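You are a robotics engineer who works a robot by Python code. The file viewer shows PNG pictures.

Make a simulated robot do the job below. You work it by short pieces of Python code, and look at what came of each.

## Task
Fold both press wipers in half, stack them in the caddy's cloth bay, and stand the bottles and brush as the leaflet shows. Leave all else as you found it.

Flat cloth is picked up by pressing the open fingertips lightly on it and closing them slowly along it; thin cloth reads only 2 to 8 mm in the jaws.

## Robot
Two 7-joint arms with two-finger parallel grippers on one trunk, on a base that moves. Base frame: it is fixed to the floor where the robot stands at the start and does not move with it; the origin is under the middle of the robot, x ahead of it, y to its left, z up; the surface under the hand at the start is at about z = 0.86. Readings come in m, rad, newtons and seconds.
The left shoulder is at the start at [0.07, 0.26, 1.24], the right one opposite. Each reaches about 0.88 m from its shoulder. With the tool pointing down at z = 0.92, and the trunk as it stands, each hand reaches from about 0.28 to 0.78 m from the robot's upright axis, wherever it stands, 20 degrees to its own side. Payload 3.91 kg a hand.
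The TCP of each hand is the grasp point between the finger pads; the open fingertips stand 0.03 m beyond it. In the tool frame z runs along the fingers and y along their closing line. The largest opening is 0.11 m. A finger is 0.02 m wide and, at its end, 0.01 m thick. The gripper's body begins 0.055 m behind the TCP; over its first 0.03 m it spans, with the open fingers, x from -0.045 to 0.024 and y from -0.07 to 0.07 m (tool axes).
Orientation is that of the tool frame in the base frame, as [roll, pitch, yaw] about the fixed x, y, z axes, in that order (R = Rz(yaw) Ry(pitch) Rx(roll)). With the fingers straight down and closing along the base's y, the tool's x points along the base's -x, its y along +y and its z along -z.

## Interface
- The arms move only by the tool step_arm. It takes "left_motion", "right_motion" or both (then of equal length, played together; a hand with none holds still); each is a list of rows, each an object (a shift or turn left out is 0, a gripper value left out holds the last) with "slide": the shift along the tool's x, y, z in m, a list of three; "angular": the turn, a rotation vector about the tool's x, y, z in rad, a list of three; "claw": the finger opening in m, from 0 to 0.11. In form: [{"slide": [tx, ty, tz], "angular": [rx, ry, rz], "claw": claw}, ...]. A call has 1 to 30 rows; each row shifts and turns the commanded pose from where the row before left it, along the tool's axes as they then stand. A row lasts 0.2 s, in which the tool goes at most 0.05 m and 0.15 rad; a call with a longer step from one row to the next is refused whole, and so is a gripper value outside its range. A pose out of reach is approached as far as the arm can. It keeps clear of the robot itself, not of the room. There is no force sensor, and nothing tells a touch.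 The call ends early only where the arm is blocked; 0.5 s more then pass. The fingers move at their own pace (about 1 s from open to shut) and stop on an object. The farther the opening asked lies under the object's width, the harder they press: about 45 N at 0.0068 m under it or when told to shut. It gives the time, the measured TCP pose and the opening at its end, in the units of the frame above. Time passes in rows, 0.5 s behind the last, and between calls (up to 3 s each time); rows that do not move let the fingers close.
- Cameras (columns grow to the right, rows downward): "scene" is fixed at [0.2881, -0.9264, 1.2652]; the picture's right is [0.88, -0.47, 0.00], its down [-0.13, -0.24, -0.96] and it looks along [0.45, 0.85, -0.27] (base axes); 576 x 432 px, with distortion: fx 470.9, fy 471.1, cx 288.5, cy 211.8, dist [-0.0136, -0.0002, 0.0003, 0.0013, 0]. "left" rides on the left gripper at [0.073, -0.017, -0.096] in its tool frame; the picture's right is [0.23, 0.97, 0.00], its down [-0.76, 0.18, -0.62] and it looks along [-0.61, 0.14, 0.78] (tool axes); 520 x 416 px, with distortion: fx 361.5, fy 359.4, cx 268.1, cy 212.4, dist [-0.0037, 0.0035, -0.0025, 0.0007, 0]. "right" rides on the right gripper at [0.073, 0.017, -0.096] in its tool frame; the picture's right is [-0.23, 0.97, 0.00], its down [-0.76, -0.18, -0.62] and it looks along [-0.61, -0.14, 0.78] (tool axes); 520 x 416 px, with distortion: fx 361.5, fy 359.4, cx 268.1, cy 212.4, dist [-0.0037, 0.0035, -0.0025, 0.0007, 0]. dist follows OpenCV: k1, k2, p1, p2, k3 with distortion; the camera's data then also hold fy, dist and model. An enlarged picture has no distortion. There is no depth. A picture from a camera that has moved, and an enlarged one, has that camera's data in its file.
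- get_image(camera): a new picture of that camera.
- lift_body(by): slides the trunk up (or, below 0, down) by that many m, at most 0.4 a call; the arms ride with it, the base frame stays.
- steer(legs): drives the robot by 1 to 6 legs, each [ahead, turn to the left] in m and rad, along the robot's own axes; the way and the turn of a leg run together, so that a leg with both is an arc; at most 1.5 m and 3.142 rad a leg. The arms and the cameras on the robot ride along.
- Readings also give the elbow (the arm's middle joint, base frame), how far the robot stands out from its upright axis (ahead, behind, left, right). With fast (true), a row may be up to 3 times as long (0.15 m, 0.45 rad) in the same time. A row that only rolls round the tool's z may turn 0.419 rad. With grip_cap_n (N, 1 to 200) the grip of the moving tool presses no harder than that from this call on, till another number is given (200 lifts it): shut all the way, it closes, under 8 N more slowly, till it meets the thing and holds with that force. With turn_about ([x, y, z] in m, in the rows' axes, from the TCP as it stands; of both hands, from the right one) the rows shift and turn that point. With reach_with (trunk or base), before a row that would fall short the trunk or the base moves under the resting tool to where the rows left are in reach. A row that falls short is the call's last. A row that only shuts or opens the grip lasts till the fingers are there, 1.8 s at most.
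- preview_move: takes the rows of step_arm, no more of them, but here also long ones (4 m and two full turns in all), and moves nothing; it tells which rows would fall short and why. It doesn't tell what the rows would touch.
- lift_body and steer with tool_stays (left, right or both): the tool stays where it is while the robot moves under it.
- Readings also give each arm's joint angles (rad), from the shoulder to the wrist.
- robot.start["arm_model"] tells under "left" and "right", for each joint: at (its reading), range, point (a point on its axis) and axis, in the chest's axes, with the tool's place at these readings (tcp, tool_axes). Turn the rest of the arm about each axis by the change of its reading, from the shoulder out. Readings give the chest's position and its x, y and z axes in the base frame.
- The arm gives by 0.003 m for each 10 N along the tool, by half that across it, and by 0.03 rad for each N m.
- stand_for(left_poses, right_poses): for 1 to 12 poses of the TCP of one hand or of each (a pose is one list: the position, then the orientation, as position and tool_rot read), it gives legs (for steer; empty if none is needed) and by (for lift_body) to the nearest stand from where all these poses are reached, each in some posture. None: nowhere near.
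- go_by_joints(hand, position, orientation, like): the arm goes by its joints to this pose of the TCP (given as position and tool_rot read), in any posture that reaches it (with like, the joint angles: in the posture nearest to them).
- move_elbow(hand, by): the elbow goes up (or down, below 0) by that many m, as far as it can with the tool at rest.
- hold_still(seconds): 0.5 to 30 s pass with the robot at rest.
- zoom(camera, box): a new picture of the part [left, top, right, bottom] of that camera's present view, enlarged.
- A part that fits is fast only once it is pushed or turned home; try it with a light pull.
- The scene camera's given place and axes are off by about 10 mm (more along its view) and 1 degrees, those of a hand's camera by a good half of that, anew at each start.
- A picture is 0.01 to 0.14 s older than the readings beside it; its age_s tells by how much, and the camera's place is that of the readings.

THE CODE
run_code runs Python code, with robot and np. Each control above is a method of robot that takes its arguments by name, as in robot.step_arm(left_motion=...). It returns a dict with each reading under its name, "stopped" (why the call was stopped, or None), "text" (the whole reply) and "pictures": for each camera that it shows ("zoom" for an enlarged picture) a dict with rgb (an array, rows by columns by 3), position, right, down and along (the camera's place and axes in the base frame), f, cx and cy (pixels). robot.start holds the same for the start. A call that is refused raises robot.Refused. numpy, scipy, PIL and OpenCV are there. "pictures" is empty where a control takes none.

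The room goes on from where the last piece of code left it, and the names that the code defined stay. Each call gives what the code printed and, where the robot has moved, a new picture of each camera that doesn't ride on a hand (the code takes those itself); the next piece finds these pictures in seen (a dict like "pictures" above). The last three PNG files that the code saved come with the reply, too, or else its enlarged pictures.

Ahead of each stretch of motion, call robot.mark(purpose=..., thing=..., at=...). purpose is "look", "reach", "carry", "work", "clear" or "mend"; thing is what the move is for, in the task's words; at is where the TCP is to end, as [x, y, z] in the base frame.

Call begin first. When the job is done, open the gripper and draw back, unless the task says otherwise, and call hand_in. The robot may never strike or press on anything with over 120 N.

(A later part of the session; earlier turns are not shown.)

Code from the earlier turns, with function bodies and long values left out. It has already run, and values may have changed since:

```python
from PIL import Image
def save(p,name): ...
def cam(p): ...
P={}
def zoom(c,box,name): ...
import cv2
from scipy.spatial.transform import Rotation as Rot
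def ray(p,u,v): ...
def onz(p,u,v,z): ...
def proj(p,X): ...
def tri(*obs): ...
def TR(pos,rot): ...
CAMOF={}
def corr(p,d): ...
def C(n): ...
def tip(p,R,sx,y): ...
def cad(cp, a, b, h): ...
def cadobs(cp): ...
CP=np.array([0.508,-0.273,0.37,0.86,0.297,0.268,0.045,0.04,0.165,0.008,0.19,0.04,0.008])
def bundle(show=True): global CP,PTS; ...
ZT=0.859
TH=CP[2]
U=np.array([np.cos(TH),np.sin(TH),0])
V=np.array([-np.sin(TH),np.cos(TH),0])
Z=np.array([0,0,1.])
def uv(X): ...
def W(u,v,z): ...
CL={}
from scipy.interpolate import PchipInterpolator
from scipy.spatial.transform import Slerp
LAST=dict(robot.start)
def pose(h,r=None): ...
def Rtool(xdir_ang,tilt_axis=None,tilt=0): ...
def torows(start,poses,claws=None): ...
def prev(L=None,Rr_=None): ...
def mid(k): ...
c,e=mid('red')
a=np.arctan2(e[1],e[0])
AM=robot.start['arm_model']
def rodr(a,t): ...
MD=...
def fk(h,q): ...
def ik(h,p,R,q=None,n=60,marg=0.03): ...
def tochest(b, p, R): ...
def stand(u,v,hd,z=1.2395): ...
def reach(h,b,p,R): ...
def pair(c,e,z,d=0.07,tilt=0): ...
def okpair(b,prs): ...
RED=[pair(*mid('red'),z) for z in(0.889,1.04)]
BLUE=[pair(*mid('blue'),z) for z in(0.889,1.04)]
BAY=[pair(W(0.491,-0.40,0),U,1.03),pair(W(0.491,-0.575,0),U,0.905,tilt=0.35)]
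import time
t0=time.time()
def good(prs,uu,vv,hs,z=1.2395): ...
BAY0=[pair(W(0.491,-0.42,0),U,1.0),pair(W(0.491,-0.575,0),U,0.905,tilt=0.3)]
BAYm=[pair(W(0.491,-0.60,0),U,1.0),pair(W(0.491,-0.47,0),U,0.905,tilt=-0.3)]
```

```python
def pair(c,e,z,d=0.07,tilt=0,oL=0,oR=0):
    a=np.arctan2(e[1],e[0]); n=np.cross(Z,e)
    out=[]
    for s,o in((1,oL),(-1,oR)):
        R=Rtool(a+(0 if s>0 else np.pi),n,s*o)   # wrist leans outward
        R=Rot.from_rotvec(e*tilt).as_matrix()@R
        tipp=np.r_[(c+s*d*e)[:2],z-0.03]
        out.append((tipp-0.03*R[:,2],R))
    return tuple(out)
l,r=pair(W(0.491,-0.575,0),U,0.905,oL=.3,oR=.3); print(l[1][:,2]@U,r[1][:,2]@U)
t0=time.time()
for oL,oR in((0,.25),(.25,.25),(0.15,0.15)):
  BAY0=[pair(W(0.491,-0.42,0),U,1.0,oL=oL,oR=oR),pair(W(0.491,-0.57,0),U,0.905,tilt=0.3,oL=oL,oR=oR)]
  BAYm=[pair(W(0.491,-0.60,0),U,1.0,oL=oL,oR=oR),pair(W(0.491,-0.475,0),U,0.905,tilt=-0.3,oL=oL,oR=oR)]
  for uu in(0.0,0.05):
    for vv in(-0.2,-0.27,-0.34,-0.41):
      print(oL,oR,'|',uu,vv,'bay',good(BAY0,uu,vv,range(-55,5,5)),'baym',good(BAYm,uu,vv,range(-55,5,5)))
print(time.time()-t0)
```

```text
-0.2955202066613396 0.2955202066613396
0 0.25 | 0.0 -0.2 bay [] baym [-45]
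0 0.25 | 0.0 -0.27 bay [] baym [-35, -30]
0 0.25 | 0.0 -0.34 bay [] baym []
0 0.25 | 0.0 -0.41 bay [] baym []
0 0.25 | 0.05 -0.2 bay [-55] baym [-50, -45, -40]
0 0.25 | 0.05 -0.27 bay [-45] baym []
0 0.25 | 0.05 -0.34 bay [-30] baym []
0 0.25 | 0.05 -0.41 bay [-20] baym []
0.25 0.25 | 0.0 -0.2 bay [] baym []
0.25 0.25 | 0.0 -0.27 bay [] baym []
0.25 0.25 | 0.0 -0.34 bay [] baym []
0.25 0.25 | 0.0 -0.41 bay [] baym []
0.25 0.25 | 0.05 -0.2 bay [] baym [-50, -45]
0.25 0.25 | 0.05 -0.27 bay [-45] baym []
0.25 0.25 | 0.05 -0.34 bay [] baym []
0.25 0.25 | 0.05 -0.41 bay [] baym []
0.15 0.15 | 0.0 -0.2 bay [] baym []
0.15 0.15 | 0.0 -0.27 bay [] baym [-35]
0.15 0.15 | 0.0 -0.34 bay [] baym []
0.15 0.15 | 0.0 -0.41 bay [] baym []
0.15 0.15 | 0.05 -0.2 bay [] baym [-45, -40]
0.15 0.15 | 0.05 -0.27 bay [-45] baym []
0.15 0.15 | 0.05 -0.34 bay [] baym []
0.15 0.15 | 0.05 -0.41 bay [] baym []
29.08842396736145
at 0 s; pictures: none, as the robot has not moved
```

```python
def wmap(h,dz,R,xs=np.arange(0.8,0.25,-0.05),ys=np.arange(0.35,-0.36,-0.05)):
    print('      '+' '.join('%5.2f'%y for y in ys))
    for x in xs:
        row=[]
        for y in ys:
            q,e=reach(h,(0,0,0,0),np.array([x,y,dz]),R); lim=MD[h]['lim']
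            at=''.join(str(i+1) for i in range(7) if min(q[i]-lim[i,0],lim[i,1]-q[i])<0.035)
            row.append('    .' if e<1e-3 else '%5s'%('x'+at))
        print('%5.2f '%x+' '.join(row))
for dz in(-0.335,-0.24,-0.12):
    print(dz); wmap('right',dz,Rtool(np.radians(230)))
```

```text
-0.335
       0.35  0.30  0.25  0.20  0.15  0.10  0.05  0.00 -0.05 -0.10 -0.15 -0.20 -0.25 -0.30 -0.35
 0.80   x23   x23   x23   x23   x23   x23    x3    x3   x34    x3    x3    x3    x3   x34   x34
 0.75    x2    x2   x23   x23   x23   x23   x23   x23    x3    x3    x3    x3    x3    x3    x3
 0.70   x23    x2    x2    x2   x23   x23   x23   x23    x3    x3    x3     .     .     .     .
 0.65    x2    x2    x2    x2    x2   x23   x23     .     .     .     .     .     .     .     .
 0.60    x2    x2    x2    x2    x2    x2     .     .     .     .     .     .     .     .     .
 0.55    x2   x25   x25    x2    x2    x2     .     .     .     .     .     .     .     .     .
 0.50   x25    x2    x2   x25   x25     .     .     .     .     .     .     .     .     .     .
 0.45    x2   x25   x25   x25   x25     .     .     .     .     .     .     .     .     .     .
 0.40    x2   x25   x25   x25   x25     .     .     .     .     .     .     .     .     .     .
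 0.35   x25   x25   x25   x25   x25     .     .     .     .     .     .     .     .     .     .
 0.30   x25   x25   x25   x25   x25     .     .     .   x57     .     .   x34   x34   x34   x34
-0.24
       0.35  0.30  0.25  0.20  0.15  0.10  0.05  0.00 -0.05 -0.10 -0.15 -0.20 -0.25 -0.30 -0.35
 0.80   x23   x23   x23   x23   x23   x23   x23    x3    x3    x3    x3    x3    x3    x3    x3
 0.75    x2    x2   x23   x23   x23   x23   x23   x23    x3    x3    x3    x3    x3    x3    x3
 0.70    x2    x2    x2   x23   x23   x23   x23   x23    x3    x3     .     .     .     .     .
 0.65    x2    x2    x2    x2    x2    x2    x2     .     .     .     .     .     .     .     .
 0.60    x2   x25    x2   x25    x2    x2     .     .     .     .     .     .     .     .     .
 0.55    x2   x25   x25   x25    x2    x2     .     .     .     .     .     .     .     .     .
 0.50   x25   x25   x25   x25   x25     .     .     .     .     .     .     .     .     .     .
 0.45   x25   x25   x25   x25   x25     .     .     .     .     .     .     .     .     .     .
 0.40   x25   x25   x25   x25   x25     .     .     .     .     .     .     .     .     .     .
 0.35   x25   x25   x25   x25   x25     .     .     .     .     .     .     .   x34   x34     .
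 0.30   x25   x25   x25   x25   x25     .   x57   x57   x27   x47   x34   x34   x34   x34   x34
-0.12
       0.35  0.30  0.25  0.20  0.15  0.10  0.05  0.00 -0.05 -0.10 -0.15 -0.20 -0.25 -0.30 -0.35
 0.80   x23   x23   x23   x23   x23   x23   x23   x23    x3    x3    x3    x3    x3    x3    x3
 0.75    x2    x2   x23   x23   x23   x23   x23   x23    x3    x3    x3   x35   x35    x3    x3
 0.70    x2    x2    x2   x23   x23   x23   x23   x23    x3    x3    x3    x3    x3    x3    x3
 0.65    x2    x2    x2   x25    x2   x23   x23   x23     .     .     .     .     .     .     .
 0.60    x2   x25    x2   x25    x2    x2     .     .     .     .     .     .     .     .     .
 0.55   x25   x25   x25   x25    x2   x25     .     .     .     .     .     .     .     .     .
 0.50   x25   x25   x25   x25   x25     .     .     .     .     .     .     .     .     .     .
 0.45   x25   x25   x25   x25   x25     .     .     .     .     .     .     .     .     .     .
 0.40   x25   x25   x25   x25   x25     .     .     .     .     .     .     .     .     .     .
 0.35   x25   x25   x25   x25   x25     .     .     .     .     .     .     .   x34   x34     .
 0.30   x25   x27   x27   x25    x2     .   x57   x57   x37   x47   x34   x34   x34   x34   x34
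at 0 s; pictures: none, as the robot has not moved
```

```python
t0=time.time()
for d,t1,t2 in((0.07,0.6,0.28),(0.075,0.6,0.2)):
  BAY0=[pair(W(0.491,-0.43,0),U,0.995,tilt=t1,d=d),pair(W(0.491,-0.567,0),U,0.905,tilt=t2,d=d)]
  for uu in(0.0,0.03,0.06):
    for vv in(-0.26,-0.30,-0.34,-0.38,-0.42,-0.48):
      print(d,t1,t2,'|',uu,vv,'bay',good(BAY0,uu,vv,range(-51,0,3),z=1.2395))
print(time.time()-t0)
```

```text
0.07 0.6 0.28 | 0.0 -0.26 bay [-51, -48, -45]
0.07 0.6 0.28 | 0.0 -0.3 bay [-48, -45, -42, -39, -36]
0.07 0.6 0.28 | 0.0 -0.34 bay [-48, -45, -42, -39, -36, -33, -30]
0.07 0.6 0.28 | 0.0 -0.38 bay [-45, -42, -39, -36, -33, -30, -27, -24]
0.07 0.6 0.28 | 0.0 -0.42 bay [-39, -36, -33, -30, -27, -24, -21]
0.07 0.6 0.28 | 0.0 -0.48 bay [-33, -30, -27, -24, -21, -18, -15, -12]
0.07 0.6 0.28 | 0.03 -0.26 bay [-51, -48, -45, -42]
0.07 0.6 0.28 | 0.03 -0.3 bay [-51, -48, -45, -42, -39, -36, -33]
0.07 0.6 0.28 | 0.03 -0.34 bay [-51, -48, -45, -42, -39, -36, -33, -30]
0.07 0.6 0.28 | 0.03 -0.38 bay [-48, -45, -42, -39, -36, -33, -30, -27, -24]
0.07 0.6 0.28 | 0.03 -0.42 bay [-42, -39, -36, -33, -30, -27, -24, -21, -18]
0.07 0.6 0.28 | 0.03 -0.48 bay [-36, -33, -30, -27, -24, -21, -18, -15]
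0.07 0.6 0.28 | 0.06 -0.26 bay [-51, -48, -45, -42, -39]
0.07 0.6 0.28 | 0.06 -0.3 bay [-51, -48, -45, -42, -39, -36, -33]
0.07 0.6 0.28 | 0.06 -0.34 bay [-51, -48, -45, -42, -39, -36, -33, -30, -27]
0.07 0.6 0.28 | 0.06 -0.38 bay [-51, -48, -45, -42, -39, -36, -33, -30, -27, -24, -21]
0.07 0.6 0.28 | 0.06 -0.42 bay [-45, -42, -39, -36, -33, -30, -27, -24, -21, -18]
0.07 0.6 0.28 | 0.06 -0.48 bay [-39, -36, -33, -30, -27, -24, -21, -12, -9]
0.075 0.6 0.2 | 0.0 -0.26 bay [-51, -48, -45]
0.075 0.6 0.2 | 0.0 -0.3 bay [-48, -45, -42, -39]
0.075 0.6 0.2 | 0.0 -0.34 bay [-48, -45, -42, -39, -36, -33, -30]
0.075 0.6 0.2 | 0.0 -0.38 bay [-45, -42, -39, -36, -33, -30, -27, -24]
0.075 0.6 0.2 | 0.0 -0.42 bay [-42, -39, -36, -33, -30, -27, -24, -21, -18]
0.075 0.6 0.2 | 0.0 -0.48 bay [-33, -30, -27, -24, -21, -18, -15, -12, -9]
0.075 0.6 0.2 | 0.03 -0.26 bay [-51, -48, -45, -42, -39]
0.075 0.6 0.2 | 0.03 -0.3 bay [-51, -48, -45, -42, -39, -36, -33]
0.075 0.6 0.2 | 0.03 -0.34 bay [-51, -48, -45, -42, -39, -36, -33, -30, -27]
0.075 0.6 0.2 | 0.03 -0.38 bay [-48, -45, -42, -39, -36, -33, -30, -27, -24, -21]
0.075 0.6 0.2 | 0.03 -0.42 bay [-42, -39, -36, -33, -30, -27, -24, -21, -18, -15]
0.075 0.6 0.2 | 0.03 -0.48 bay [-36, -33, -30, -27, -24, -21, -18, -15, -12, -9, -6]
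0.075 0.6 0.2 | 0.06 -0.26 bay [-51, -48, -45, -42, -39, -36]
0.075 0.6 0.2 | 0.06 -0.3 bay [-51, -48, -45, -42, -39, -36, -33, -30]
0.075 0.6 0.2 | 0.06 -0.34 bay [-51, -48, -45, -42, -39, -36, -33, -30, -27, -24]
0.075 0.6 0.2 | 0.06 -0.38 bay [-51, -48, -45, -42, -39, -36, -33, -30, -27, -24, -21]
0.075 0.6 0.2 | 0.06 -0.42 bay [-45, -42, -39, -36, -33, -30, -27, -24, -21]
0.075 0.6 0.2 | 0.06 -0.48 bay [-39, -36, -33, -30, -27, -24, -21, -18, -15, -12, -9, -6]
25.677281141281128
at 0 s; pictures: none, as the robot has not moved
```

```python
def curbase(r=None):
    r=r or LAST; b=r['robot x, y, heading']; return (b[0],b[1],b[2],r['chest position'][2])
def remap(b,p,R):
    pp,RR=tochest(b,p,R); cb=curbase(); Rb=Rot.from_euler('z',cb[2]).as_matrix(); return Rb@pp+[cb[0],cb[1],cb[3]],Rb@RR
bR=stand(0,0,-3); bB=stand(0.03,-0.34,-39)
seq=[(bR,pair(*mid('red'),z)) for z in(0.95,0.888,1.04)]
seq+=[(bB,pair(W(0.491,-0.38,0),U,1.03,tilt=0.55)),(bB,pair(W(0.491,-0.43,0),U,0.995,tilt=0.6)),(bB,pair(W(0.491,-0.50,0),U,0.96,tilt=0.45)),(bB,pair(W(0.491,-0.567,0),U,0.905,tilt=0.28))]
prev([remap(b,*pr_[0]) for b,pr_ in seq],[remap(b,*pr_[1]) for b,pr_ in seq])
print('pillar',uv(onz(C('bg2'),199,193,0)),uv(onz(C('bg2'),147,160,0)))
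# leaflet plane from three measured points + direction along V
n_=np.cross(PTS['lbrush']-PTS['leafFr'],PTS['p5']-PTS['leafFr']); n_/=np.linalg.norm(n_); print(uv(n_))
def onleaf(p,u_,v_):
    o,d=ray(p,u_,v_); return o+d*((PTS['leafFr']-o)@n_)/(d@n_)
for q in[(515,61),(300,41),(388,415),(42,316)]: print(uv(onleaf(C('leaf'),*q)))
print(uv(onz(C('leaf'),531,374,ZT+.002)),uv(onz(C('leaf'),430,421,ZT+.002)))
```

```text
every row is in reach
Traceback (most recent call last):
  File "code17", line 10, in <module>
    print('pillar',uv(onz(C('bg2'),199,193,0)),uv(onz(C('bg2'),147,160,0)))
                          ~^^^^^^^
  File "code9", line 16, in C
    def C(n): return corr(P[n],CAL[CAMOF[n]])
                                   ~~~~~^^^
KeyError: 'bg2'
at 0 s; pictures: scene
```

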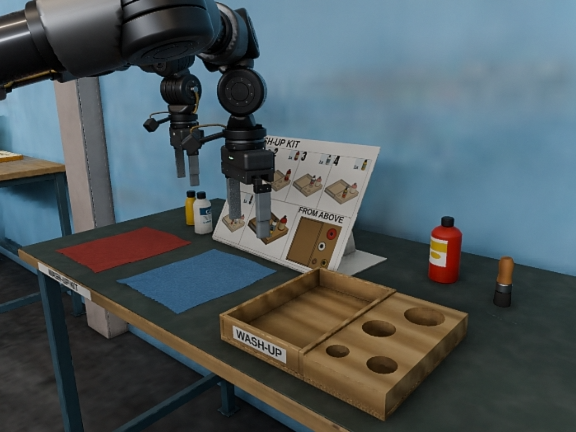

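```python
def zoom(c,box,name):
    r=robot.zoom(camera=c,box=box); p=r['pictures']['zoom']; P[name]=p; CAMOF[name]=c; save(p,name+'.png'); return p
def shot(c,name):
    r=robot.get_image(camera=c); p=r['pictures'][c]; P[name]=p; CAMOF[name]=c; save(p,name+'.png'); return p
for n in('bg','bg2','hand'): CAMOF[n]='scene'
print('pillar',uv(onz(C('bg2'),199,193,0)),uv(onz(C('bg2'),147,160,0)))
n_=np.cross(PTS['lbrush']-PTS['leafFr'],PTS['p5']-PTS['leafFr']); n_/=np.linalg.norm(n_); print(uv(n_))
def onleaf(p,u_,v_):
    o,d=ray(p,u_,v_); return o+d*((PTS['leafFr']-o)@n_)/(d@n_)
for q in[(515,61),(300,41),(388,415),(42,316)]: print('leaf',uv(onleaf(C('leaf'),*q)))
print('foot',uv(onz(C('leaf'),531,374,ZT+.002)),uv(onz(C('leaf'),430,421,ZT+.002)))
def upright(n,bl,br,front,top,wl,wr):
    p=C(n); F=onz(p,*front,ZT); o=p['position']; d=F-o; d[2]=0; d/=np.linalg.norm(d)
    dist=(F-o)@p['along']; r=np.linalg.norm(np.subtract(bl,br))/2*dist/p['f']
    for _ in range(3):
        c=F+d*r; r=np.linalg.norm(np.subtract(bl,br))/2*((c-o)@p['along'])/p['f']*np.cos(np.arctan2((c-o)@p['right'],(c-o)@p['along']))
    oo,dd=ray(p,*top); t=((c-oo)[:2]@dd[:2])/(dd[:2]@dd[:2]); T=oo+t*dd
    return uv(c),'diam',round(2*r,4),'top',uv(T),'topdiam',round(abs(wl-wr)*((T-o)@p['along'])/p['f']*np.cos(np.arctan2((c-o)@p['right'],(c-o)@p['along'])),4)
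print('red',*upright('z6',(136,270),(247,280),(190,301),(207,64),183,231))
print('brush',*upright('z6',(372,368),(437,375),(403,388),(421,209),391,449))
print('white',*upright('f3',(215,372),(341,368),(279,393),(260,90),227,294))
print('yellow',*upright('f3',(155,316),(245,313),(200,331),(187,82),155,219))
```

```text
pillar [0.9279 1.1769 0.    ] [0.9257 1.3988 0.    ]
[-0.8819  0.0703  0.4662]
leaf [ 0.7834 -0.4741  1.1242]
leaf [ 0.8006 -0.2556  1.1237]
leaf [ 0.6563 -0.4524  0.8804]
leaf [ 0.6808 -0.0345  0.8638]
foot [ 0.8358 -0.4674  0.861 ] [ 0.7038 -0.4572  0.861 ]
red [ 0.8165 -0.6121  0.859 ] diam 0.0607 top [ 0.8165 -0.6121  0.9881] topdiam 0.0252
brush [ 0.7684 -0.7444  0.859 ] diam 0.03 top [ 0.7682 -0.7438  0.9483] topdiam 0.0259
white [0.7079 0.0362 0.859 ] diam 0.0482 top [0.7089 0.0355 0.9722] topdiam 0.025
yellow [0.7361 0.1218 0.859 ] diam 0.0362 top [0.7383 0.1202 0.9584] topdiam 0.0253
at 0 s; pictures: none, as the robot has not moved
```

```python
from scipy.interpolate import CubicSpline
CMD={}
def upd(r):
    global LAST
    for k,v in r.items():
        if k not in('pictures','text'): LAST[k]=v
    if r.get('stopped'): print('STOPPED',r['stopped'])
    return r
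def sync(*hs):
    for h in hs or('left','right'): CMD[h]=pose(h)
def status():
    for h in('left','right'):
        p,R=pose(h); s=''
        if h in CMD: s='err mm %s rot %s'%((uv(p-CMD[h][0])*1000).round(1),uv(Rot.from_matrix(R@CMD[h][1].T).as_rotvec()).round(3))
        print(h,uv(p),'w',LAST[h+'_gripper_width'],s,LAST[h+'_joint angles'])
    b=curbase(); print('t',LAST['t'],'base',uv(np.array([b[0],b[1],b[3]])),'hd',round(np.degrees(b[2]-TH),1),LAST['stands out'])
def spline(wps):
    """wps: list of (p,R); returns f(s), s in [0,n-1]"""
    s=np.arange(len(wps)); ps=np.array([w[0] for w in wps])
    fp=PchipInterpolator(s,np.array([uv(p) for p in ps])); sl=Slerp(s,Rot.from_matrix(np.array([w[1] for w in wps])))
    return lambda t:(W(*fp(t)),sl(np.clip(t,0,s[-1])).as_matrix())
def timed(fs,smax,v=0.04,w=0.135,ease=(2,2),vf=None):
    ss=np.linspace(0,smax,301); S={h:[f(s) for s in ss] for h,f in fs.items()}
    c=np.zeros(300)
    vv=np.array([vf(s) if vf else v for s in ss[1:]])
    for h in S:
        dp=np.array([np.linalg.norm(b[0]-a[0]) for a,b in zip(S[h],S[h][1:])]); dr=np.array([Rot.from_matrix(a[1].T@b[1]).magnitude() for a,b in zip(S[h],S[h][1:])])
        c=np.maximum(c,np.maximum(dp/vv,dr/w))
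    cum=np.r_[0,np.cumsum(c+1e-9)]; n=1
    while True:
        i=np.arange(n); sp=np.minimum(1,np.minimum((i+1)/(ease[0]+1),(n-i)/(ease[1]+1)))
        if sp.sum()>=cum[-1]: break
        n+=1
    sv=np.interp(np.cumsum(sp)/sp.sum()*cum[-1],cum,ss)
    return sv,{h:[f(s) for s in sv] for h,f in fs.items()}
def play(poses,claws=None,dry=False,**kw):
    n=len(next(iter(poses.values()))); claws=claws or {}
    rows={h:torows(CMD[h],poses[h],claws.get(h)) for h in poses}
    if dry:
        k=max(1,int(np.ceil(n/30))); idx=list(range(n-1,-1,-k))[::-1]
        r=robot.preview_move(**{h+'_motion':torows(CMD[h],[poses[h][i] for i in idx]) for h in poses}); print(n,'rows:',r['text']); return 'every row is in reach' in r['text']
    for i in range(0,n,30):
        r=upd(robot.step_arm(**{h+'_motion':rows[h][i:i+30] for h in rows},**kw))
        if r['stopped']: print(r['text']); sync(*poses); return False
    for h in poses: CMD[h]=poses[h][-1]
    return True
def ramp(a,b,n,s0=0.0,s1=0.7):
    out=[];last=a
    for i in range(n):
        x=a+(b-a)*np.clip(((i+1)/n-s0)/(s1-s0),0,1)
        if abs(x-last)>=0.004 and (abs(x-b)>=0.004 or x==b): out.append(x); last=x
        else: out.append(None)
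    return out
def drive(legs,**kw):
    r=upd(robot.steer(legs=legs,**kw)); sync(); return r
c,e=mid('red'); hl,hr=pair(c,e,0.945)
robot.mark(purpose='reach',thing='red press wiper',at=[float(x) for x in pair(c,e,0.888)[0][0]])
drive([[0,0.325]]); status()
fs={'left':spline([CMD['left'],hl]),'right':spline([CMD['right'],hr])}
sv,ps=timed(fs,1)
if play(ps,dry=True):
    n=len(sv); play(ps,{h:ramp(0.11,0.046,n) for h in ps}); status()
    shot('left','l1'); shot('right','r1'); zoom('scene',[240,125,340,200],'p1')
```

```text
left [0.5978 0.1678 1.0563] w 0.11 err mm [0. 0. 0.] rot [0. 0. 0.] [1.862, 0.374, -1.827, 1.438, -1.461, 0.288, 2.618]
right [ 0.5562 -0.2615  1.0572] w 0.11 err mm [0. 0. 0.] rot [0. 0. 0.] [1.876, 0.473, -1.827, 1.555, -1.461, 0.274, 2.634]
t 1.9 base [-0.0012  0.0005  1.2406] hd -2.8 [0.639, 0.284, 0.448, 0.481]
14 rows: every row is in reach
left [0.4981 0.1647 0.9447] w 0.046 err mm [-1.7 -1.2 -0.3] rot [ 0.002  0.001 -0.003] [1.847, 0.412, -2.135, 1.922, -1.068, 0.089, 1.494]
right [0.4957 0.0251 0.9432] w 0.0459 err mm [-1.4 -0.9 -1.8] rot [-0.001 -0.002  0.004] [1.803, -0.206, -2.073, 1.442, -1.051, 0.293, 1.628]
t 5.2 base [-0.0012  0.0005  1.2408] hd -2.8 [0.551, 0.284, 0.463, 0.327]
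at 5 s; pictures: scene, l1.png, r1.png, p1.png
```

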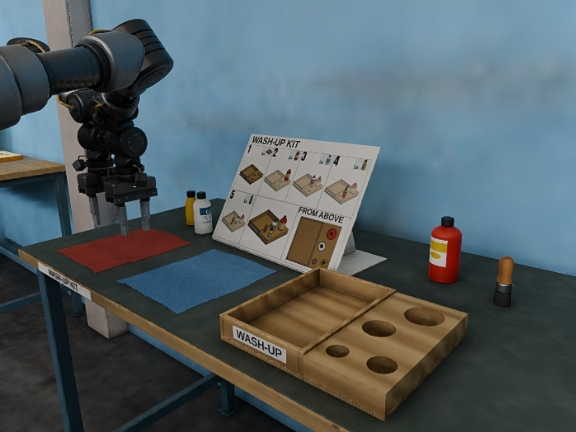

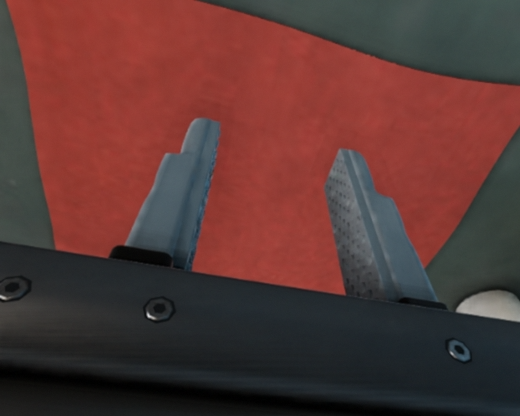

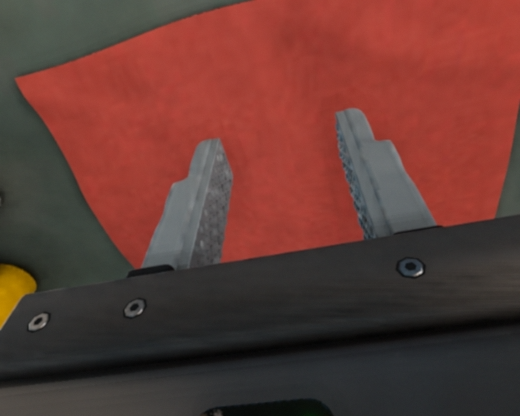

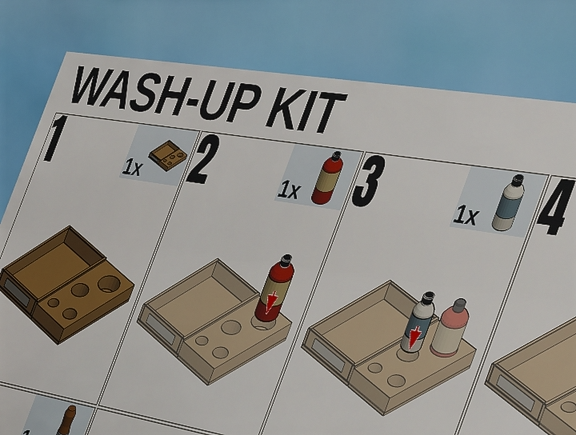

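```python
zoom('scene',[212,185,312,260],'p2')
for n,pts in(('l1',[(8,5),(32,120),(54,245),(519,135),(470,205),(428,266),(210,3),(350,48),(510,85)]),('r1',[(15,77),(65,160),(135,266),(519,105),(497,215),(120,42),(245,2)])):
    print(n,[tuple(uv(onz(C(n),*q,ZT+0.003))[:2].round(4).tolist()) for q in pts])
print([uv(q) for q in CL['red']])
print(tri((C('r1'),15,77),(C('c3'),544,188)),tri((C('r1'),15,77),(C('hl1'),456,48)))
zoom('scene',[60,170,180,260],'p3')
for h in('left','right'):
    p,R=pose(h); print(h,[proj(C('p3'),tip(p,R,sx,y)).round(0) for y in(-.033,.033) for sx in(-1,1)])
im=P['r1']['rgb'].astype(float); g=cv2.GaussianBlur(im[...,0],(0,0),3); Image.fromarray(np.clip((g-150)*5,0,255).astype('uint8')).save('enh.png')
```

```text
l1 [(0.3744, 0.1857), (0.3741, 0.1307), (0.3707, 0.0354), (0.6326, 0.1762), (0.633, 0.1271), (0.634, 0.0699), (0.4612, 0.2048), (0.5273, 0.1998), (0.611, 0.1996)]
r1 [(0.6241, -0.0192), (0.6281, 0.0295), (0.6312, 0.1233), (0.3764, 0.0578), (0.3767, 0.1353), (0.5645, -0.0213), (0.5024, -0.0228)]
[array([0.3704, 0.2094, 0.862 ]), array([0.6307, 0.2033, 0.862 ]), array([ 0.6258, -0.0174,  0.862 ]), array([ 0.3667, -0.0115,  0.862 ])]
(array([0.5873, 0.2118, 0.8627]), [0.0004, 0.0004]) (array([0.5897, 0.2141, 0.8579]), [0.0004, 0.0004])
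left [array([181., 268.]), array([164., 261.]), array([295., 241.]), array([277., 234.])]
right [array([412., 283.]), array([433., 290.]), array([296., 315.]), array([316., 323.])]
at 5 s; pictures: p2.png, p3.png, enh.png
```

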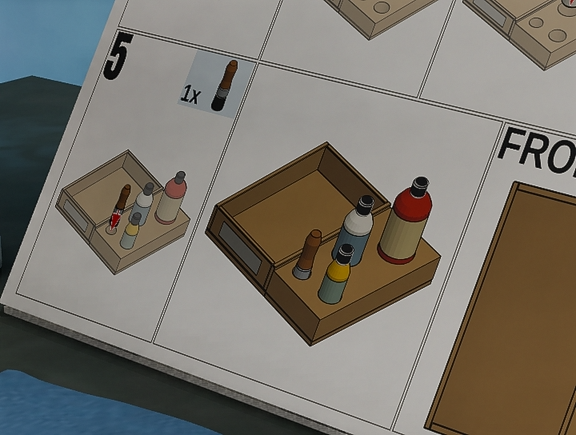

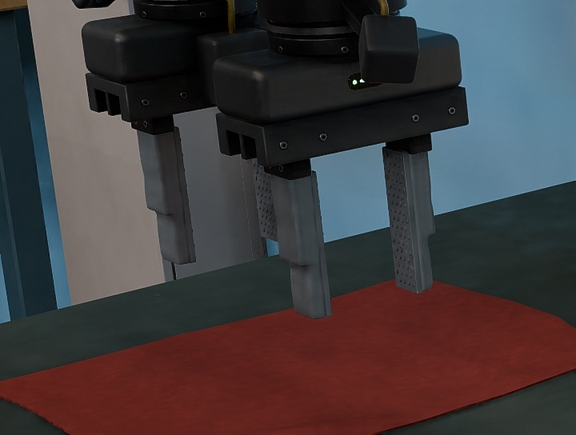

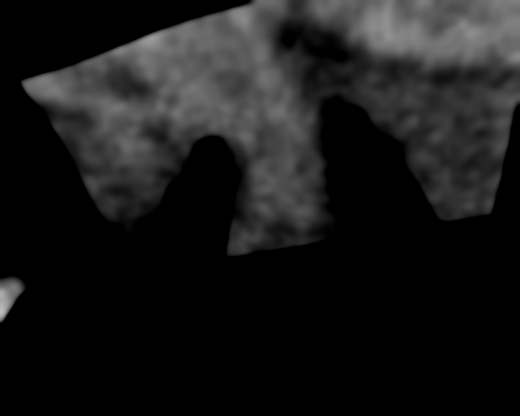

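```python
cR=W(0.5028,0.0905,0); eR=Rot.from_euler('z',-0.019).apply(V)
a1=pair(cR,eR,0.905); a2=pair(cR,eR,0.889)
robot.mark(purpose='reach',thing='red press wiper',at=[float(x) for x in a2[0][0]])
fs={h:spline([CMD[h],a1[i],a2[i]]) for i,h in enumerate(('left','right'))}
sv,ps=timed(fs,2,vf=lambda s:0.02 if s<1 else 0.007,ease=(1,2)); print(len(sv))
play(ps); status(); shot('left','l2'); shot('right','r2'); zoom('scene',[60,190,200,285],'p4')
```

```text
6
left [0.5026 0.1597 0.8918] w 0.0458 err mm [-1.6 -0.8  2.8] rot [ 0.006 -0.005 -0.   ] [1.735, 0.372, -2.182, 1.829, -1.004, 0.012, 1.449]
right [0.5008 0.0195 0.8915] w 0.0459 err mm [-0.7 -1.   2.5] rot [-0.    -0.003  0.002] [1.676, -0.208, -2.103, 1.361, -1.045, 0.208, 1.56]
t 6.7 base [-0.0012  0.0005  1.2406] hd -2.8 [0.556, 0.284, 0.449, 0.328]
at 7 s; pictures: scene, l2.png, r2.png, p4.png
```

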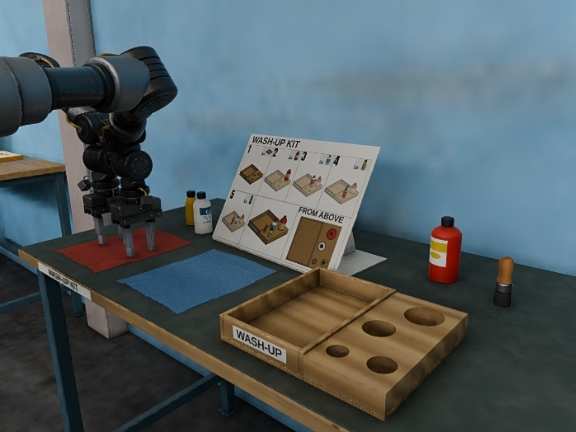

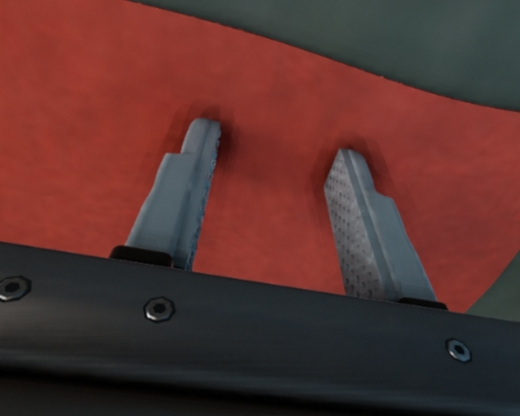

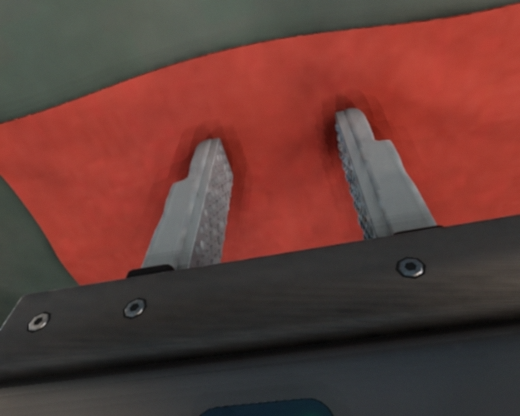

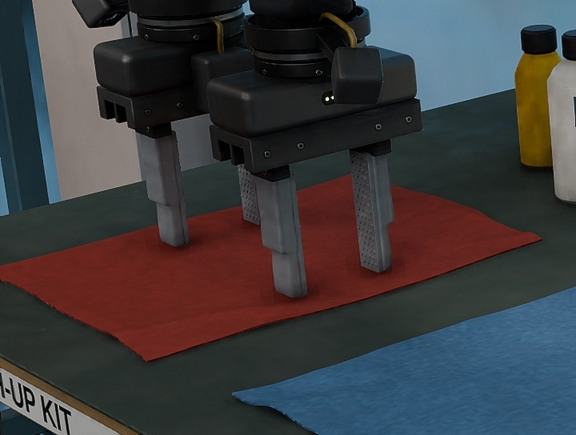

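```python
robot.mark(purpose='work',thing='red press wiper',at=[float(x) for x in CMD['left'][0]])
rows=[{'claw':w} for w in(0.040,0.034,0.028,0.022,0.016,0.010,0.0)]
r=upd(robot.step_arm(left_motion=rows,right_motion=rows)); status()
shot('left','l3'); shot('right','r3'); zoom('scene',[60,190,200,285],'p5')
```

```text
left [0.503  0.1593 0.8898] w 0.0026 err mm [-1.1 -1.2  0.8] rot [-0.001 -0.004 -0.003] [1.733, 0.374, -2.18, 1.831, -1.002, 0.012, 1.447]
right [0.5007 0.0199 0.8916] w 0.0027 err mm [-0.7 -0.6  2.6] rot [ 0.002 -0.003 -0.001] [1.674, -0.208, -2.1, 1.363, -1.047, 0.204, 1.566]
t 14.5 base [-0.0012  0.0005  1.2403] hd -2.8 [0.556, 0.284, 0.449, 0.328]
at 15 s; pictures: scene, l3.png, r3.png, p5.png
```

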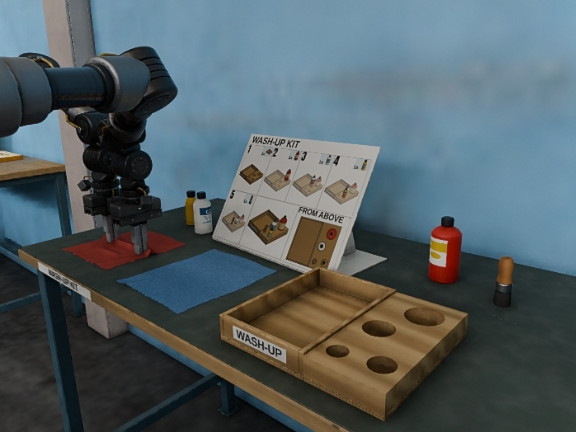

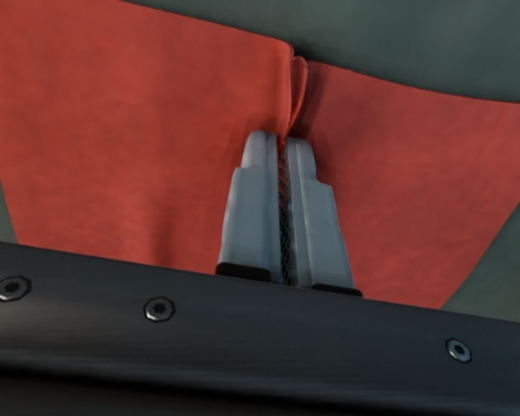

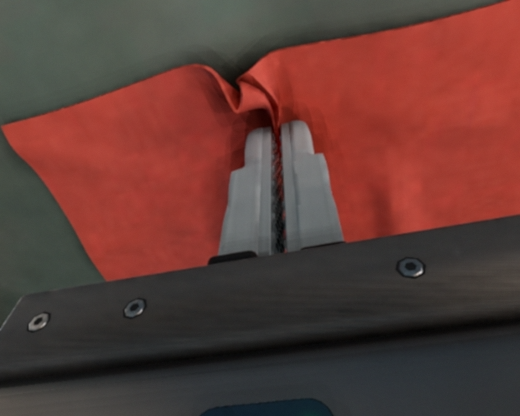

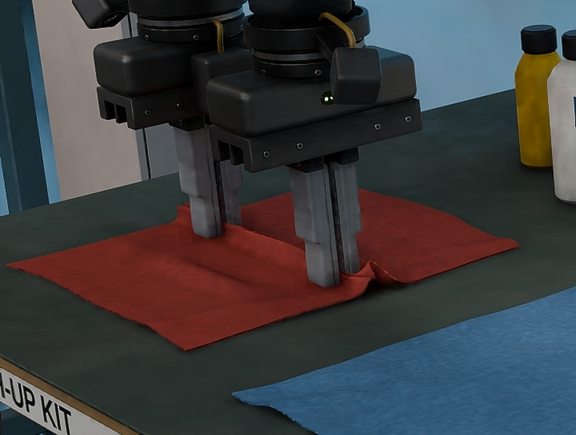

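```python
t0=time.time()
def lay(sg):  # sg=+1: crease at divider, -1: crease at left wall
    vc=-0.5227
    return [pair(W(0.491,vc+sg*0.095,0),U,0.995,tilt=sg*0.6),pair(W(0.491,vc+sg*0.02,0),U,0.955,tilt=sg*0.45),pair(W(0.491,vc-sg*0.045,0),U,0.905,tilt=sg*0.28)]
for uu in(0.02,0.05):
    for vv in(-0.2,-0.24,-0.28,-0.32):
      print(uu,vv,'bay',good(lay(1),uu,vv,range(-60,-20,3)),'baym',good(lay(-1),uu,vv,range(-54,-5,3)))
up=pair(cR,eR,0.99); top=pair(cR+W(-0.02,-0.03,0),eR,1.055)
robot.mark(purpose='work',thing='red press wiper',at=[float(x) for x in top[0][0]])
fs={h:spline([CMD[h],up[i],top[i]]) for i,h in enumerate(('left','right'))}
sv,ps=timed(fs,2,v=0.02); print(len(sv))
play(ps); status(); shot('left','l4'); shot('right','r4'); zoom('scene',[50,130,230,285],'p6')
```

```text
0.02 -0.2 bay [-54] baym [-42, -39, -36, -33, -30, -27, -24, -21]
0.02 -0.24 bay [-54, -51, -48, -45] baym [-36, -33, -30, -27, -24]
0.02 -0.28 bay [-51, -48, -45, -42, -39] baym [-33, -30, -27]
0.02 -0.32 bay [-51, -48, -45, -42, -39, -36, -33] baym [-9, -6]
0.05 -0.2 bay [-57, -54, -51] baym [-45, -42, -39, -36, -33, -30, -27]
0.05 -0.24 bay [-57, -54, -51, -48, -45, -42] baym [-39, -36, -33, -30]
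0.05 -0.28 bay [-57, -54, -51, -48, -45, -42, -39, -36] baym [-33, -12, -9]
0.05 -0.32 bay [-54, -51, -48, -45, -42, -39, -36, -33, -30] baym [-18, -15, -12, -9, -6]
11
left [0.4844 0.1297 1.0568] w 0.0026 err mm [ 0.3 -0.8  1.8] rot [ 0.001 -0.005 -0.001] [2.063, 0.365, -2.014, 1.991, -1.152, 0.314, 1.623]
right [ 0.4784 -0.0101  1.0541] w 0.0027 err mm [-3.1 -0.6 -0.9] rot [ 0.002 -0.003 -0.004] [1.981, -0.052, -1.887, 1.644, -1.201, 0.38, 1.67]
t 17.1 base [-0.0012  0.0005  1.2399] hd -2.8 [0.536, 0.284, 0.441, 0.323]
at 17 s; pictures: scene, l4.png, r4.png, p6.png
```

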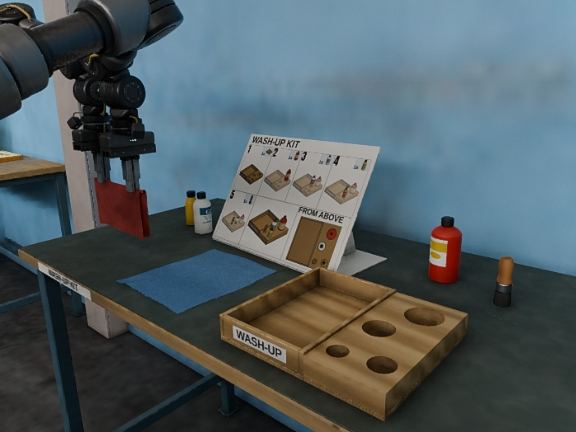

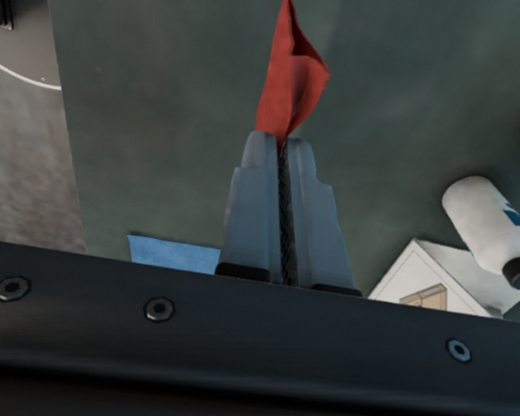

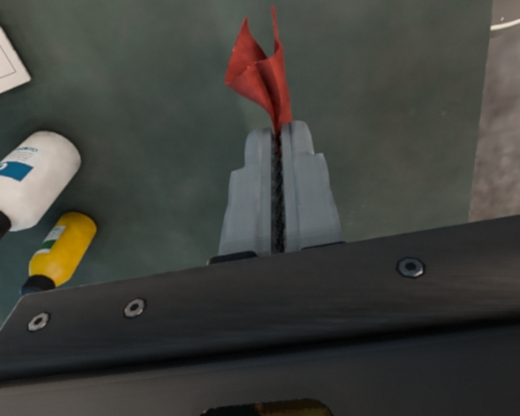

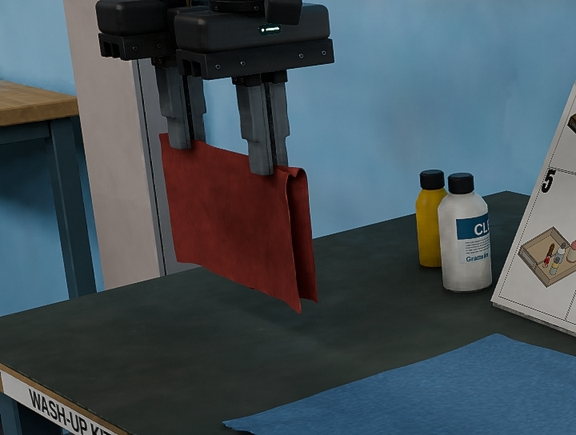

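```python
zoom('left',[0,0,160,128],'b1'); zoom('right',[400,0,520,96],'b2')
def onplane(p,q,X0,n):
    o,d=ray(p,*q); return o+d*((X0-o)@n)/(d@n)
pL,RL=pose('left'); pR,RR=pose('right')
for q in[(301,313),(318,301),(176,262),(161,133),(289,167),(305,169)]: print(q,uv(onplane(C('p6'),q,(pL+pR)/2+[0,0,0],U)),uv(onplane(C('p6'),q,pR-0.043*V,V)))
print(tri((C('p6'),301,313),(C('r4'),274,6)),tri((C('p6'),318,301),(C('r4'),246,17)))
for z in(0.1,0.2,0.3,0.4):
    print(z,[uv(onz(C('l4'),*q,z))[:2] for q in[(0,65),(30,82),(60,89)]],[uv(onz(C('r4'),*q,z))[:2] for q in[(492,28),(519,22)]])
```

```text
(301, 313) [ 0.4814 -0.0325  0.9069] [ 0.4693 -0.0531  0.9146]
(318, 301) [ 0.4814 -0.0604  0.9231] [ 0.4858 -0.0531  0.9204]
(176, 262) [0.4814 0.1753 0.9131] [ 0.3713 -0.0531  0.9816]
(161, 133) [0.4814 0.1708 1.0357] [ 0.373  -0.0531  1.0791]
(289, 167) [ 0.4814 -0.0385  1.0319] [ 0.4727 -0.0531  1.0354]
(305, 169) [ 0.4814 -0.0617  1.0333] [ 0.4866 -0.0531  1.0312]
(array([0.458 , 0.1351, 0.9108]), [0.0003, 0.0003]) (array([0.4737, 0.1418, 0.9165]), [0.0003, 0.0003])
0.1 [array([-0.2089, -0.2641]), array([-0.1357, -0.2973]), array([-0.0533, -0.3008])] [array([-0.0445,  0.2839]), array([-0.1108,  0.2865])]
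0.2 [array([-0.1447, -0.2199]), array([-0.0784, -0.25  ]), array([-0.0039, -0.2531])] [array([0.0041, 0.2491]), array([-0.0559,  0.2514])]
0.3 [array([-0.0805, -0.1757]), array([-0.0212, -0.2026]), array([ 0.0455, -0.2054])] [array([0.0527, 0.2143]), array([-0.0011,  0.2164])]
0.4 [array([-0.0163, -0.1315]), array([ 0.0361, -0.1553]), array([ 0.095 , -0.1578])] [array([0.1013, 0.1795]), array([0.0538, 0.1813])]
at 17 s; pictures: b1.png, b2.png
```

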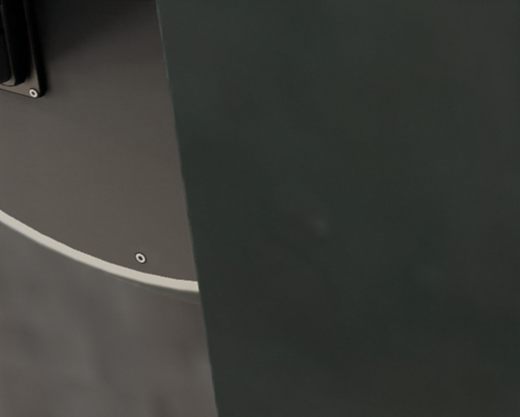

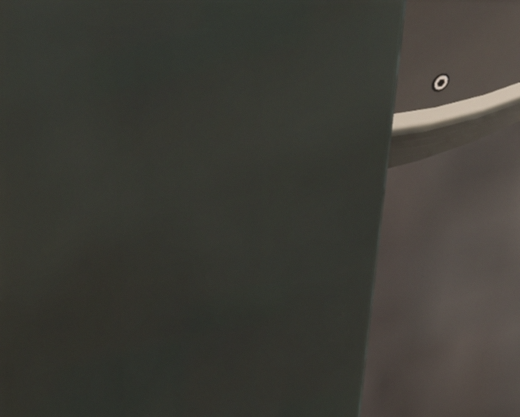

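```python
def Rb(az,tilt):  # az: direction (deg from U) in which the fingers lean; camera on top
    a=TH+np.radians(az); d=np.array([np.cos(a),np.sin(a),0]); z=d*np.sin(tilt)-Z*np.cos(tilt); x=d*np.cos(tilt)+Z*np.sin(tilt)
    return np.array([x,np.cross(z,x),z]).T
OBJ=dict(red=(0.8165,-0.6121,0.975),brush=(0.7684,-0.7444,0.93),white=(0.7079,0.0362,0.96),yellow=(0.7365,0.121,0.947))
HOLE=dict(brush=(0.402,-0.6379),yellow=(0.4118,-0.7023),white=(0.4916,-0.6504),red=(0.5685,-0.6865))
def rng(l): return (l[0],l[-1]) if l else None
def scan(h,uu,vv,u_,v_,z,tilt,daz=0,zc=1.2395):
    out=[]
    for hd in range(-80,50,5):
        b=stand(uu,vv,hd,zc); sh=np.array([b[0],b[1],0])+Rot.from_euler('z',b[2]).apply([0.07,0.26 if h=='left' else -0.26,0]); d=uv(W(u_,v_,0)-sh); az=np.degrees(np.arctan2(d[1],d[0]))+daz
        if np.hypot(d[0],d[1])>0.9: continue
        if all(reach(h,b,W(u_,v_,zz),Rb(az,tilt))[1]<1e-3 for zz in(z,z+0.07)): out.append(hd)
    return out
for uu,vv in((0.04,-0.26),):
  for tilt in(0.4,0.6,0.8):
    for k,h in(('red','right'),('brush','right'),('white','left'),('yellow','left'),('white','right')):
        print(uu,vv,tilt,k,h,'pick',rng(scan(h,uu,vv,*OBJ[k],tilt)),'place',rng(scan(h,uu,vv,*HOLE[k],OBJ[k][2],tilt)))
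```

```text
0.04 -0.26 0.4 red right pick (-5, 45) place (-45, 45)
0.04 -0.26 0.4 brush right pick (-5, 45) place (-70, -15)
0.04 -0.26 0.4 white left pick (-80, 25) place (-80, -25)
0.04 -0.26 0.4 yellow left pick (-80, 20) place (-80, -30)
0.04 -0.26 0.4 white right pick (20, 45) place (-60, 5)
0.04 -0.26 0.6 red right pick (-10, 45) place (-55, 45)
0.04 -0.26 0.6 brush right pick (-15, 45) place (-75, -20)
0.04 -0.26 0.6 white left pick (-80, 30) place (-80, -20)
0.04 -0.26 0.6 yellow left pick (-80, 25) place (-80, -25)
0.04 -0.26 0.6 white right pick (15, 45) place (-65, 0)
0.04 -0.26 0.8 red right pick (-20, 45) place (-60, 10)
0.04 -0.26 0.8 brush right pick (-20, 45) place (-80, -25)
0.04 -0.26 0.8 white left pick (-80, 40) place (-75, -15)
0.04 -0.26 0.8 yellow left pick (-80, 35) place (-80, -20)
0.04 -0.26 0.8 white right pick (10, 45) place (-70, -5)
at 17 s; pictures: none, as the robot has not moved
```

```python
def pairpath(keys):
    """keys: rows (u,v,z,yaw,tilt); yaw of the line between the hands (base frame)"""
    K=np.array(keys,float); f=PchipInterpolator(np.arange(len(K)),K)
    def g(s):
        k=f(s); return pair(W(k[0],k[1],0),np.array([np.cos(k[3]),np.sin(k[3]),0]),k[2],tilt=k[4])
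    return {'left':lambda s:g(s)[0],'right':lambda s:g(s)[1]},len(K)-1
def curkey():
    tl=CMD['left'][0]+0.03*CMD['left'][1][:,2]; tr_=CMD['right'][0]+0.03*CMD['right'][1][:,2]; c=uv((tl+tr_)/2); e=tl-tr_; e[2]=0; sp=np.linalg.norm(e); e/=sp
    z=(CMD['left'][1][:,2]+CMD['right'][1][:,2])/2
    return [c[0],c[1],c[2]+0.03,np.arctan2(e[1],e[0]),np.arctan2(z@np.cross(Z,e),-z[2])]
def keyfrom(b,key):
    cb=curbase(); p,_=remap(b[:3]+(cb[3],),W(key[0],key[1],0),np.eye(3)); p=uv(p); return [p[0],p[1],key[2],key[3]-b[2]+cb[2],key[4]]
bB=stand(0.04,-0.255,-32)
LAYM=[[0.491,-0.635,1.065,TH,-0.55],[0.491,-0.595,1.015,TH,-0.55],[0.491,-0.545,0.97,TH,-0.48],[0.491,-0.505,0.932,TH,-0.36],[0.491,-0.48,0.912,TH,-0.25]]
k0=curkey(); print(k0)
fs,sm=pairpath([k0]+[keyfrom(bB,k) for k in LAYM]); sv,ps=timed(fs,sm); ok=play(ps,dry=True)
if ok:
    robot.mark(purpose='carry',thing='red press wiper',at=[float(x) for x in pair(W(0.491,-0.48,0),U,0.912,tilt=-0.25)[0][0]])
    fs,sm=pairpath([k0,keyfrom(bB,LAYM[0])]); sv,ps=timed(fs,sm,v=0.03,w=0.12); play(ps); status()
```

```text
[np.float64(0.4828000000000002), np.float64(0.06049999999999998), np.float64(1.055), np.float64(1.9290138072571115), np.float64(0.0)]
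17 rows: every row is in reach
left [ 0.6288 -0.0628  1.0613] w 0.0027 err mm [-2.6  0.1  0.7] rot [0.003 0.    0.001] [1.915, 0.126, -2.042, 1.452, -0.66, 0.173, 0.468]
right [ 0.5078 -0.1312  1.0594] w 0.0027 err mm [-1.4  0.2 -1.2] rot [0.005 0.003 0.004] [2.154, -0.162, -2.208, 1.798, -1.293, 0.253, 2.763]
t 20.2 base [-0.0012  0.0005  1.2396] hd -2.8 [0.678, 0.284, 0.356, 0.325]
at 20 s; pictures: scene
```

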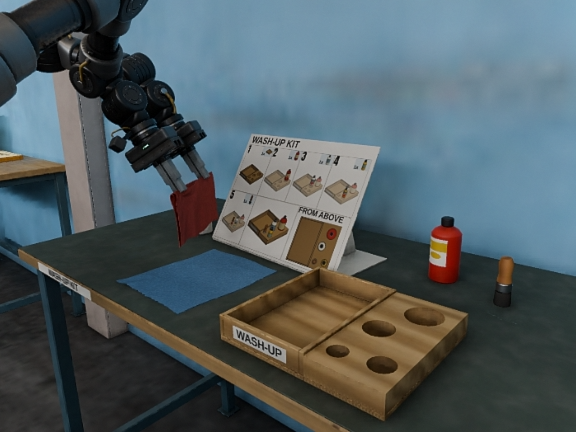

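```python
cb=curbase(); d=np.array(bB[:2])-cb[:2]; a=np.arctan2(d[1],d[0])
legs=[[0,float(a-cb[2])],[float(np.linalg.norm(d)),0],[0,float(bB[2]-a)]]; print(legs)
r=drive(legs); status(); print(curkey())
shot('left','l5'); shot('right','r5'); zoom('scene',[200,150,480,400],'p7')
```

```text
[[0, -1.3626568065250249], [0.25878095794897943, 0], [0, 0.8523689263490546]]
left [ 0.5717 -0.6059  1.0612] w 0.0027 err mm [0. 0. 0.] rot [0. 0. 0.] [1.913, 0.126, -2.039, 1.45, -0.663, 0.176, 0.464]
right [ 0.4331 -0.6098  1.0605] w 0.0027 err mm [0. 0. 0.] rot [0. 0. 0.] [2.152, -0.166, -2.208, 1.791, -1.3, 0.258, 2.761]
t 29.0 base [ 0.0453 -0.257   1.2398] hd -31.1 [0.679, 0.284, 0.355, 0.326]
[np.float64(0.5027411310796874), np.float64(-0.6234525183217936), np.float64(1.065228850748777), np.float64(0.4057341667896696), np.float64(-0.547077373907914)]
at 31 s; pictures: scene, l5.png, r5.png, p7.png
```

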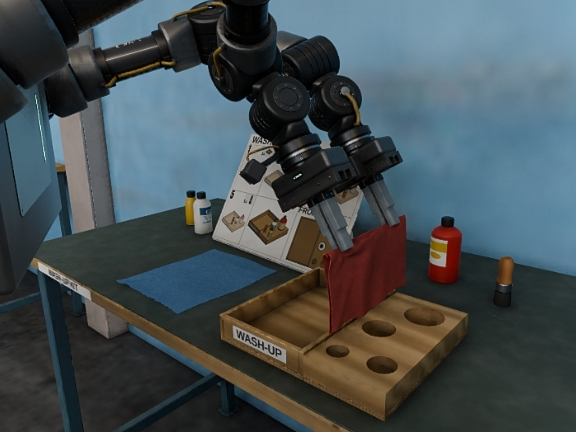

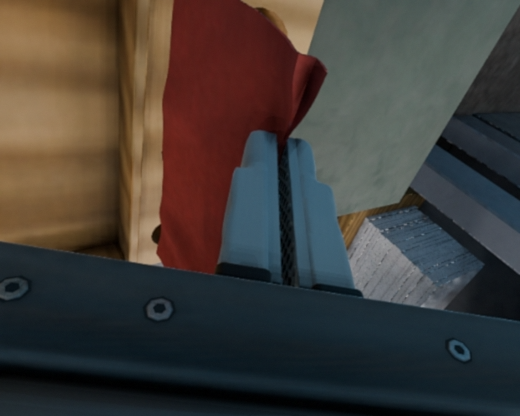

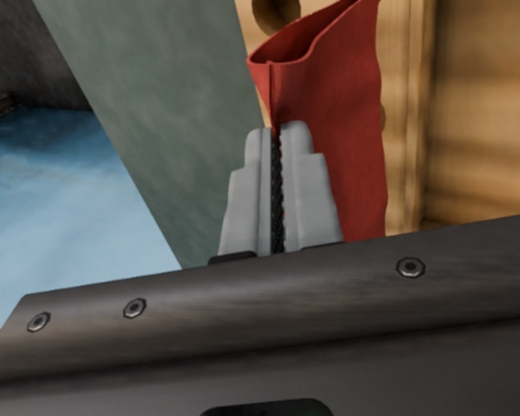

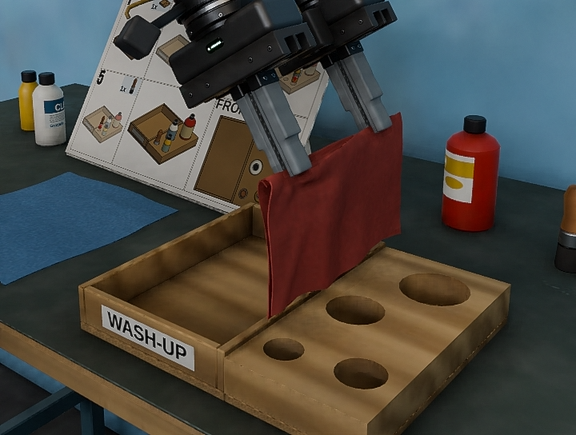

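```python
from PIL import ImageDraw
def overlay(n,lines=(),pts=(),name=None,scale=1):
    p=C(n); im=Image.fromarray(P[n]['rgb']); im=im.resize((im.width*scale,im.height*scale),Image.LANCZOS); d=ImageDraw.Draw(im)
    F=lambda X:tuple((proj(p,X)+0.5)*scale-0.5)
    for L in lines:
        L=np.array(L); Q=[a+(b-a)*t for a,b in zip(L,L[1:]) for t in np.linspace(0,1,12 if len(L)<10 else 2)]
        Q=[F(X) for X in Q if (X-p['position'])@p['along']>0.02 and np.abs(proj(p,X)).max()<1500]
        if len(Q)>1: d.line(Q,fill=(0,255,0),width=1)
    for X in pts:
        x,y=F(X); d.line([x-4,y,x+4,y],fill=(255,0,255)); d.line([x,y-4,x,y+4],fill=(255,0,255))
    im.save((name or n+'_o')+'.png')
HD=dict(brush=0.033,yellow=0.0405,white=0.0507,red=0.0621)
def circ(u_,v_,z,r): return [W(u_+r*np.cos(t),v_+r*np.sin(t),z) for t in np.linspace(0,2*np.pi,33)]
def cadlines():
    Wd,D,Hw,Hb,wd,t,ha,hb,fl=CP[4:13]
    L=[[cad(CP,a,b,h) for a,b in((t,t),(wd-t,t),(wd-t,D-t),(t,D-t),(t,t))] for h in(Hw,fl)]
    L+=[[cad(CP,a,b,Hb) for a,b in((wd,0),(Wd,0),(Wd,D),(wd,D),(wd,0))]]
    return L+[circ(*HOLE[k],CP[3]+Hb,HD[k]/2) for k in HOLE]
def tips(h):
    p,R=pose(h); w=LAST[h+'_gripper_width']/2; return [tip(p,R,sx,sy*(w+yy)) for sx in(-1,1) for sy in(-1,1) for yy in(0.01,)]
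overlay('l5',cadlines(),scale=2); overlay('r5',cadlines(),scale=2); overlay('p7',cadlines(),tips('left')+tips('right'),scale=2)
for q in[(272,318),(401,233),(259,183),(402,113)]: print(q,uv(onplane(C('p7'),q,W(0,-0.622,0),V)))
```

```text
(272, 318) [ 0.408 -0.622  0.916]
(401, 233) [ 0.6257 -0.622   0.9137]
(259, 183) [ 0.391  -0.622   1.0373]
(402, 113) [ 0.616  -0.622   1.0409]
at 31 s; pictures: l5_o.png, r5_o.png, p7_o.png
```

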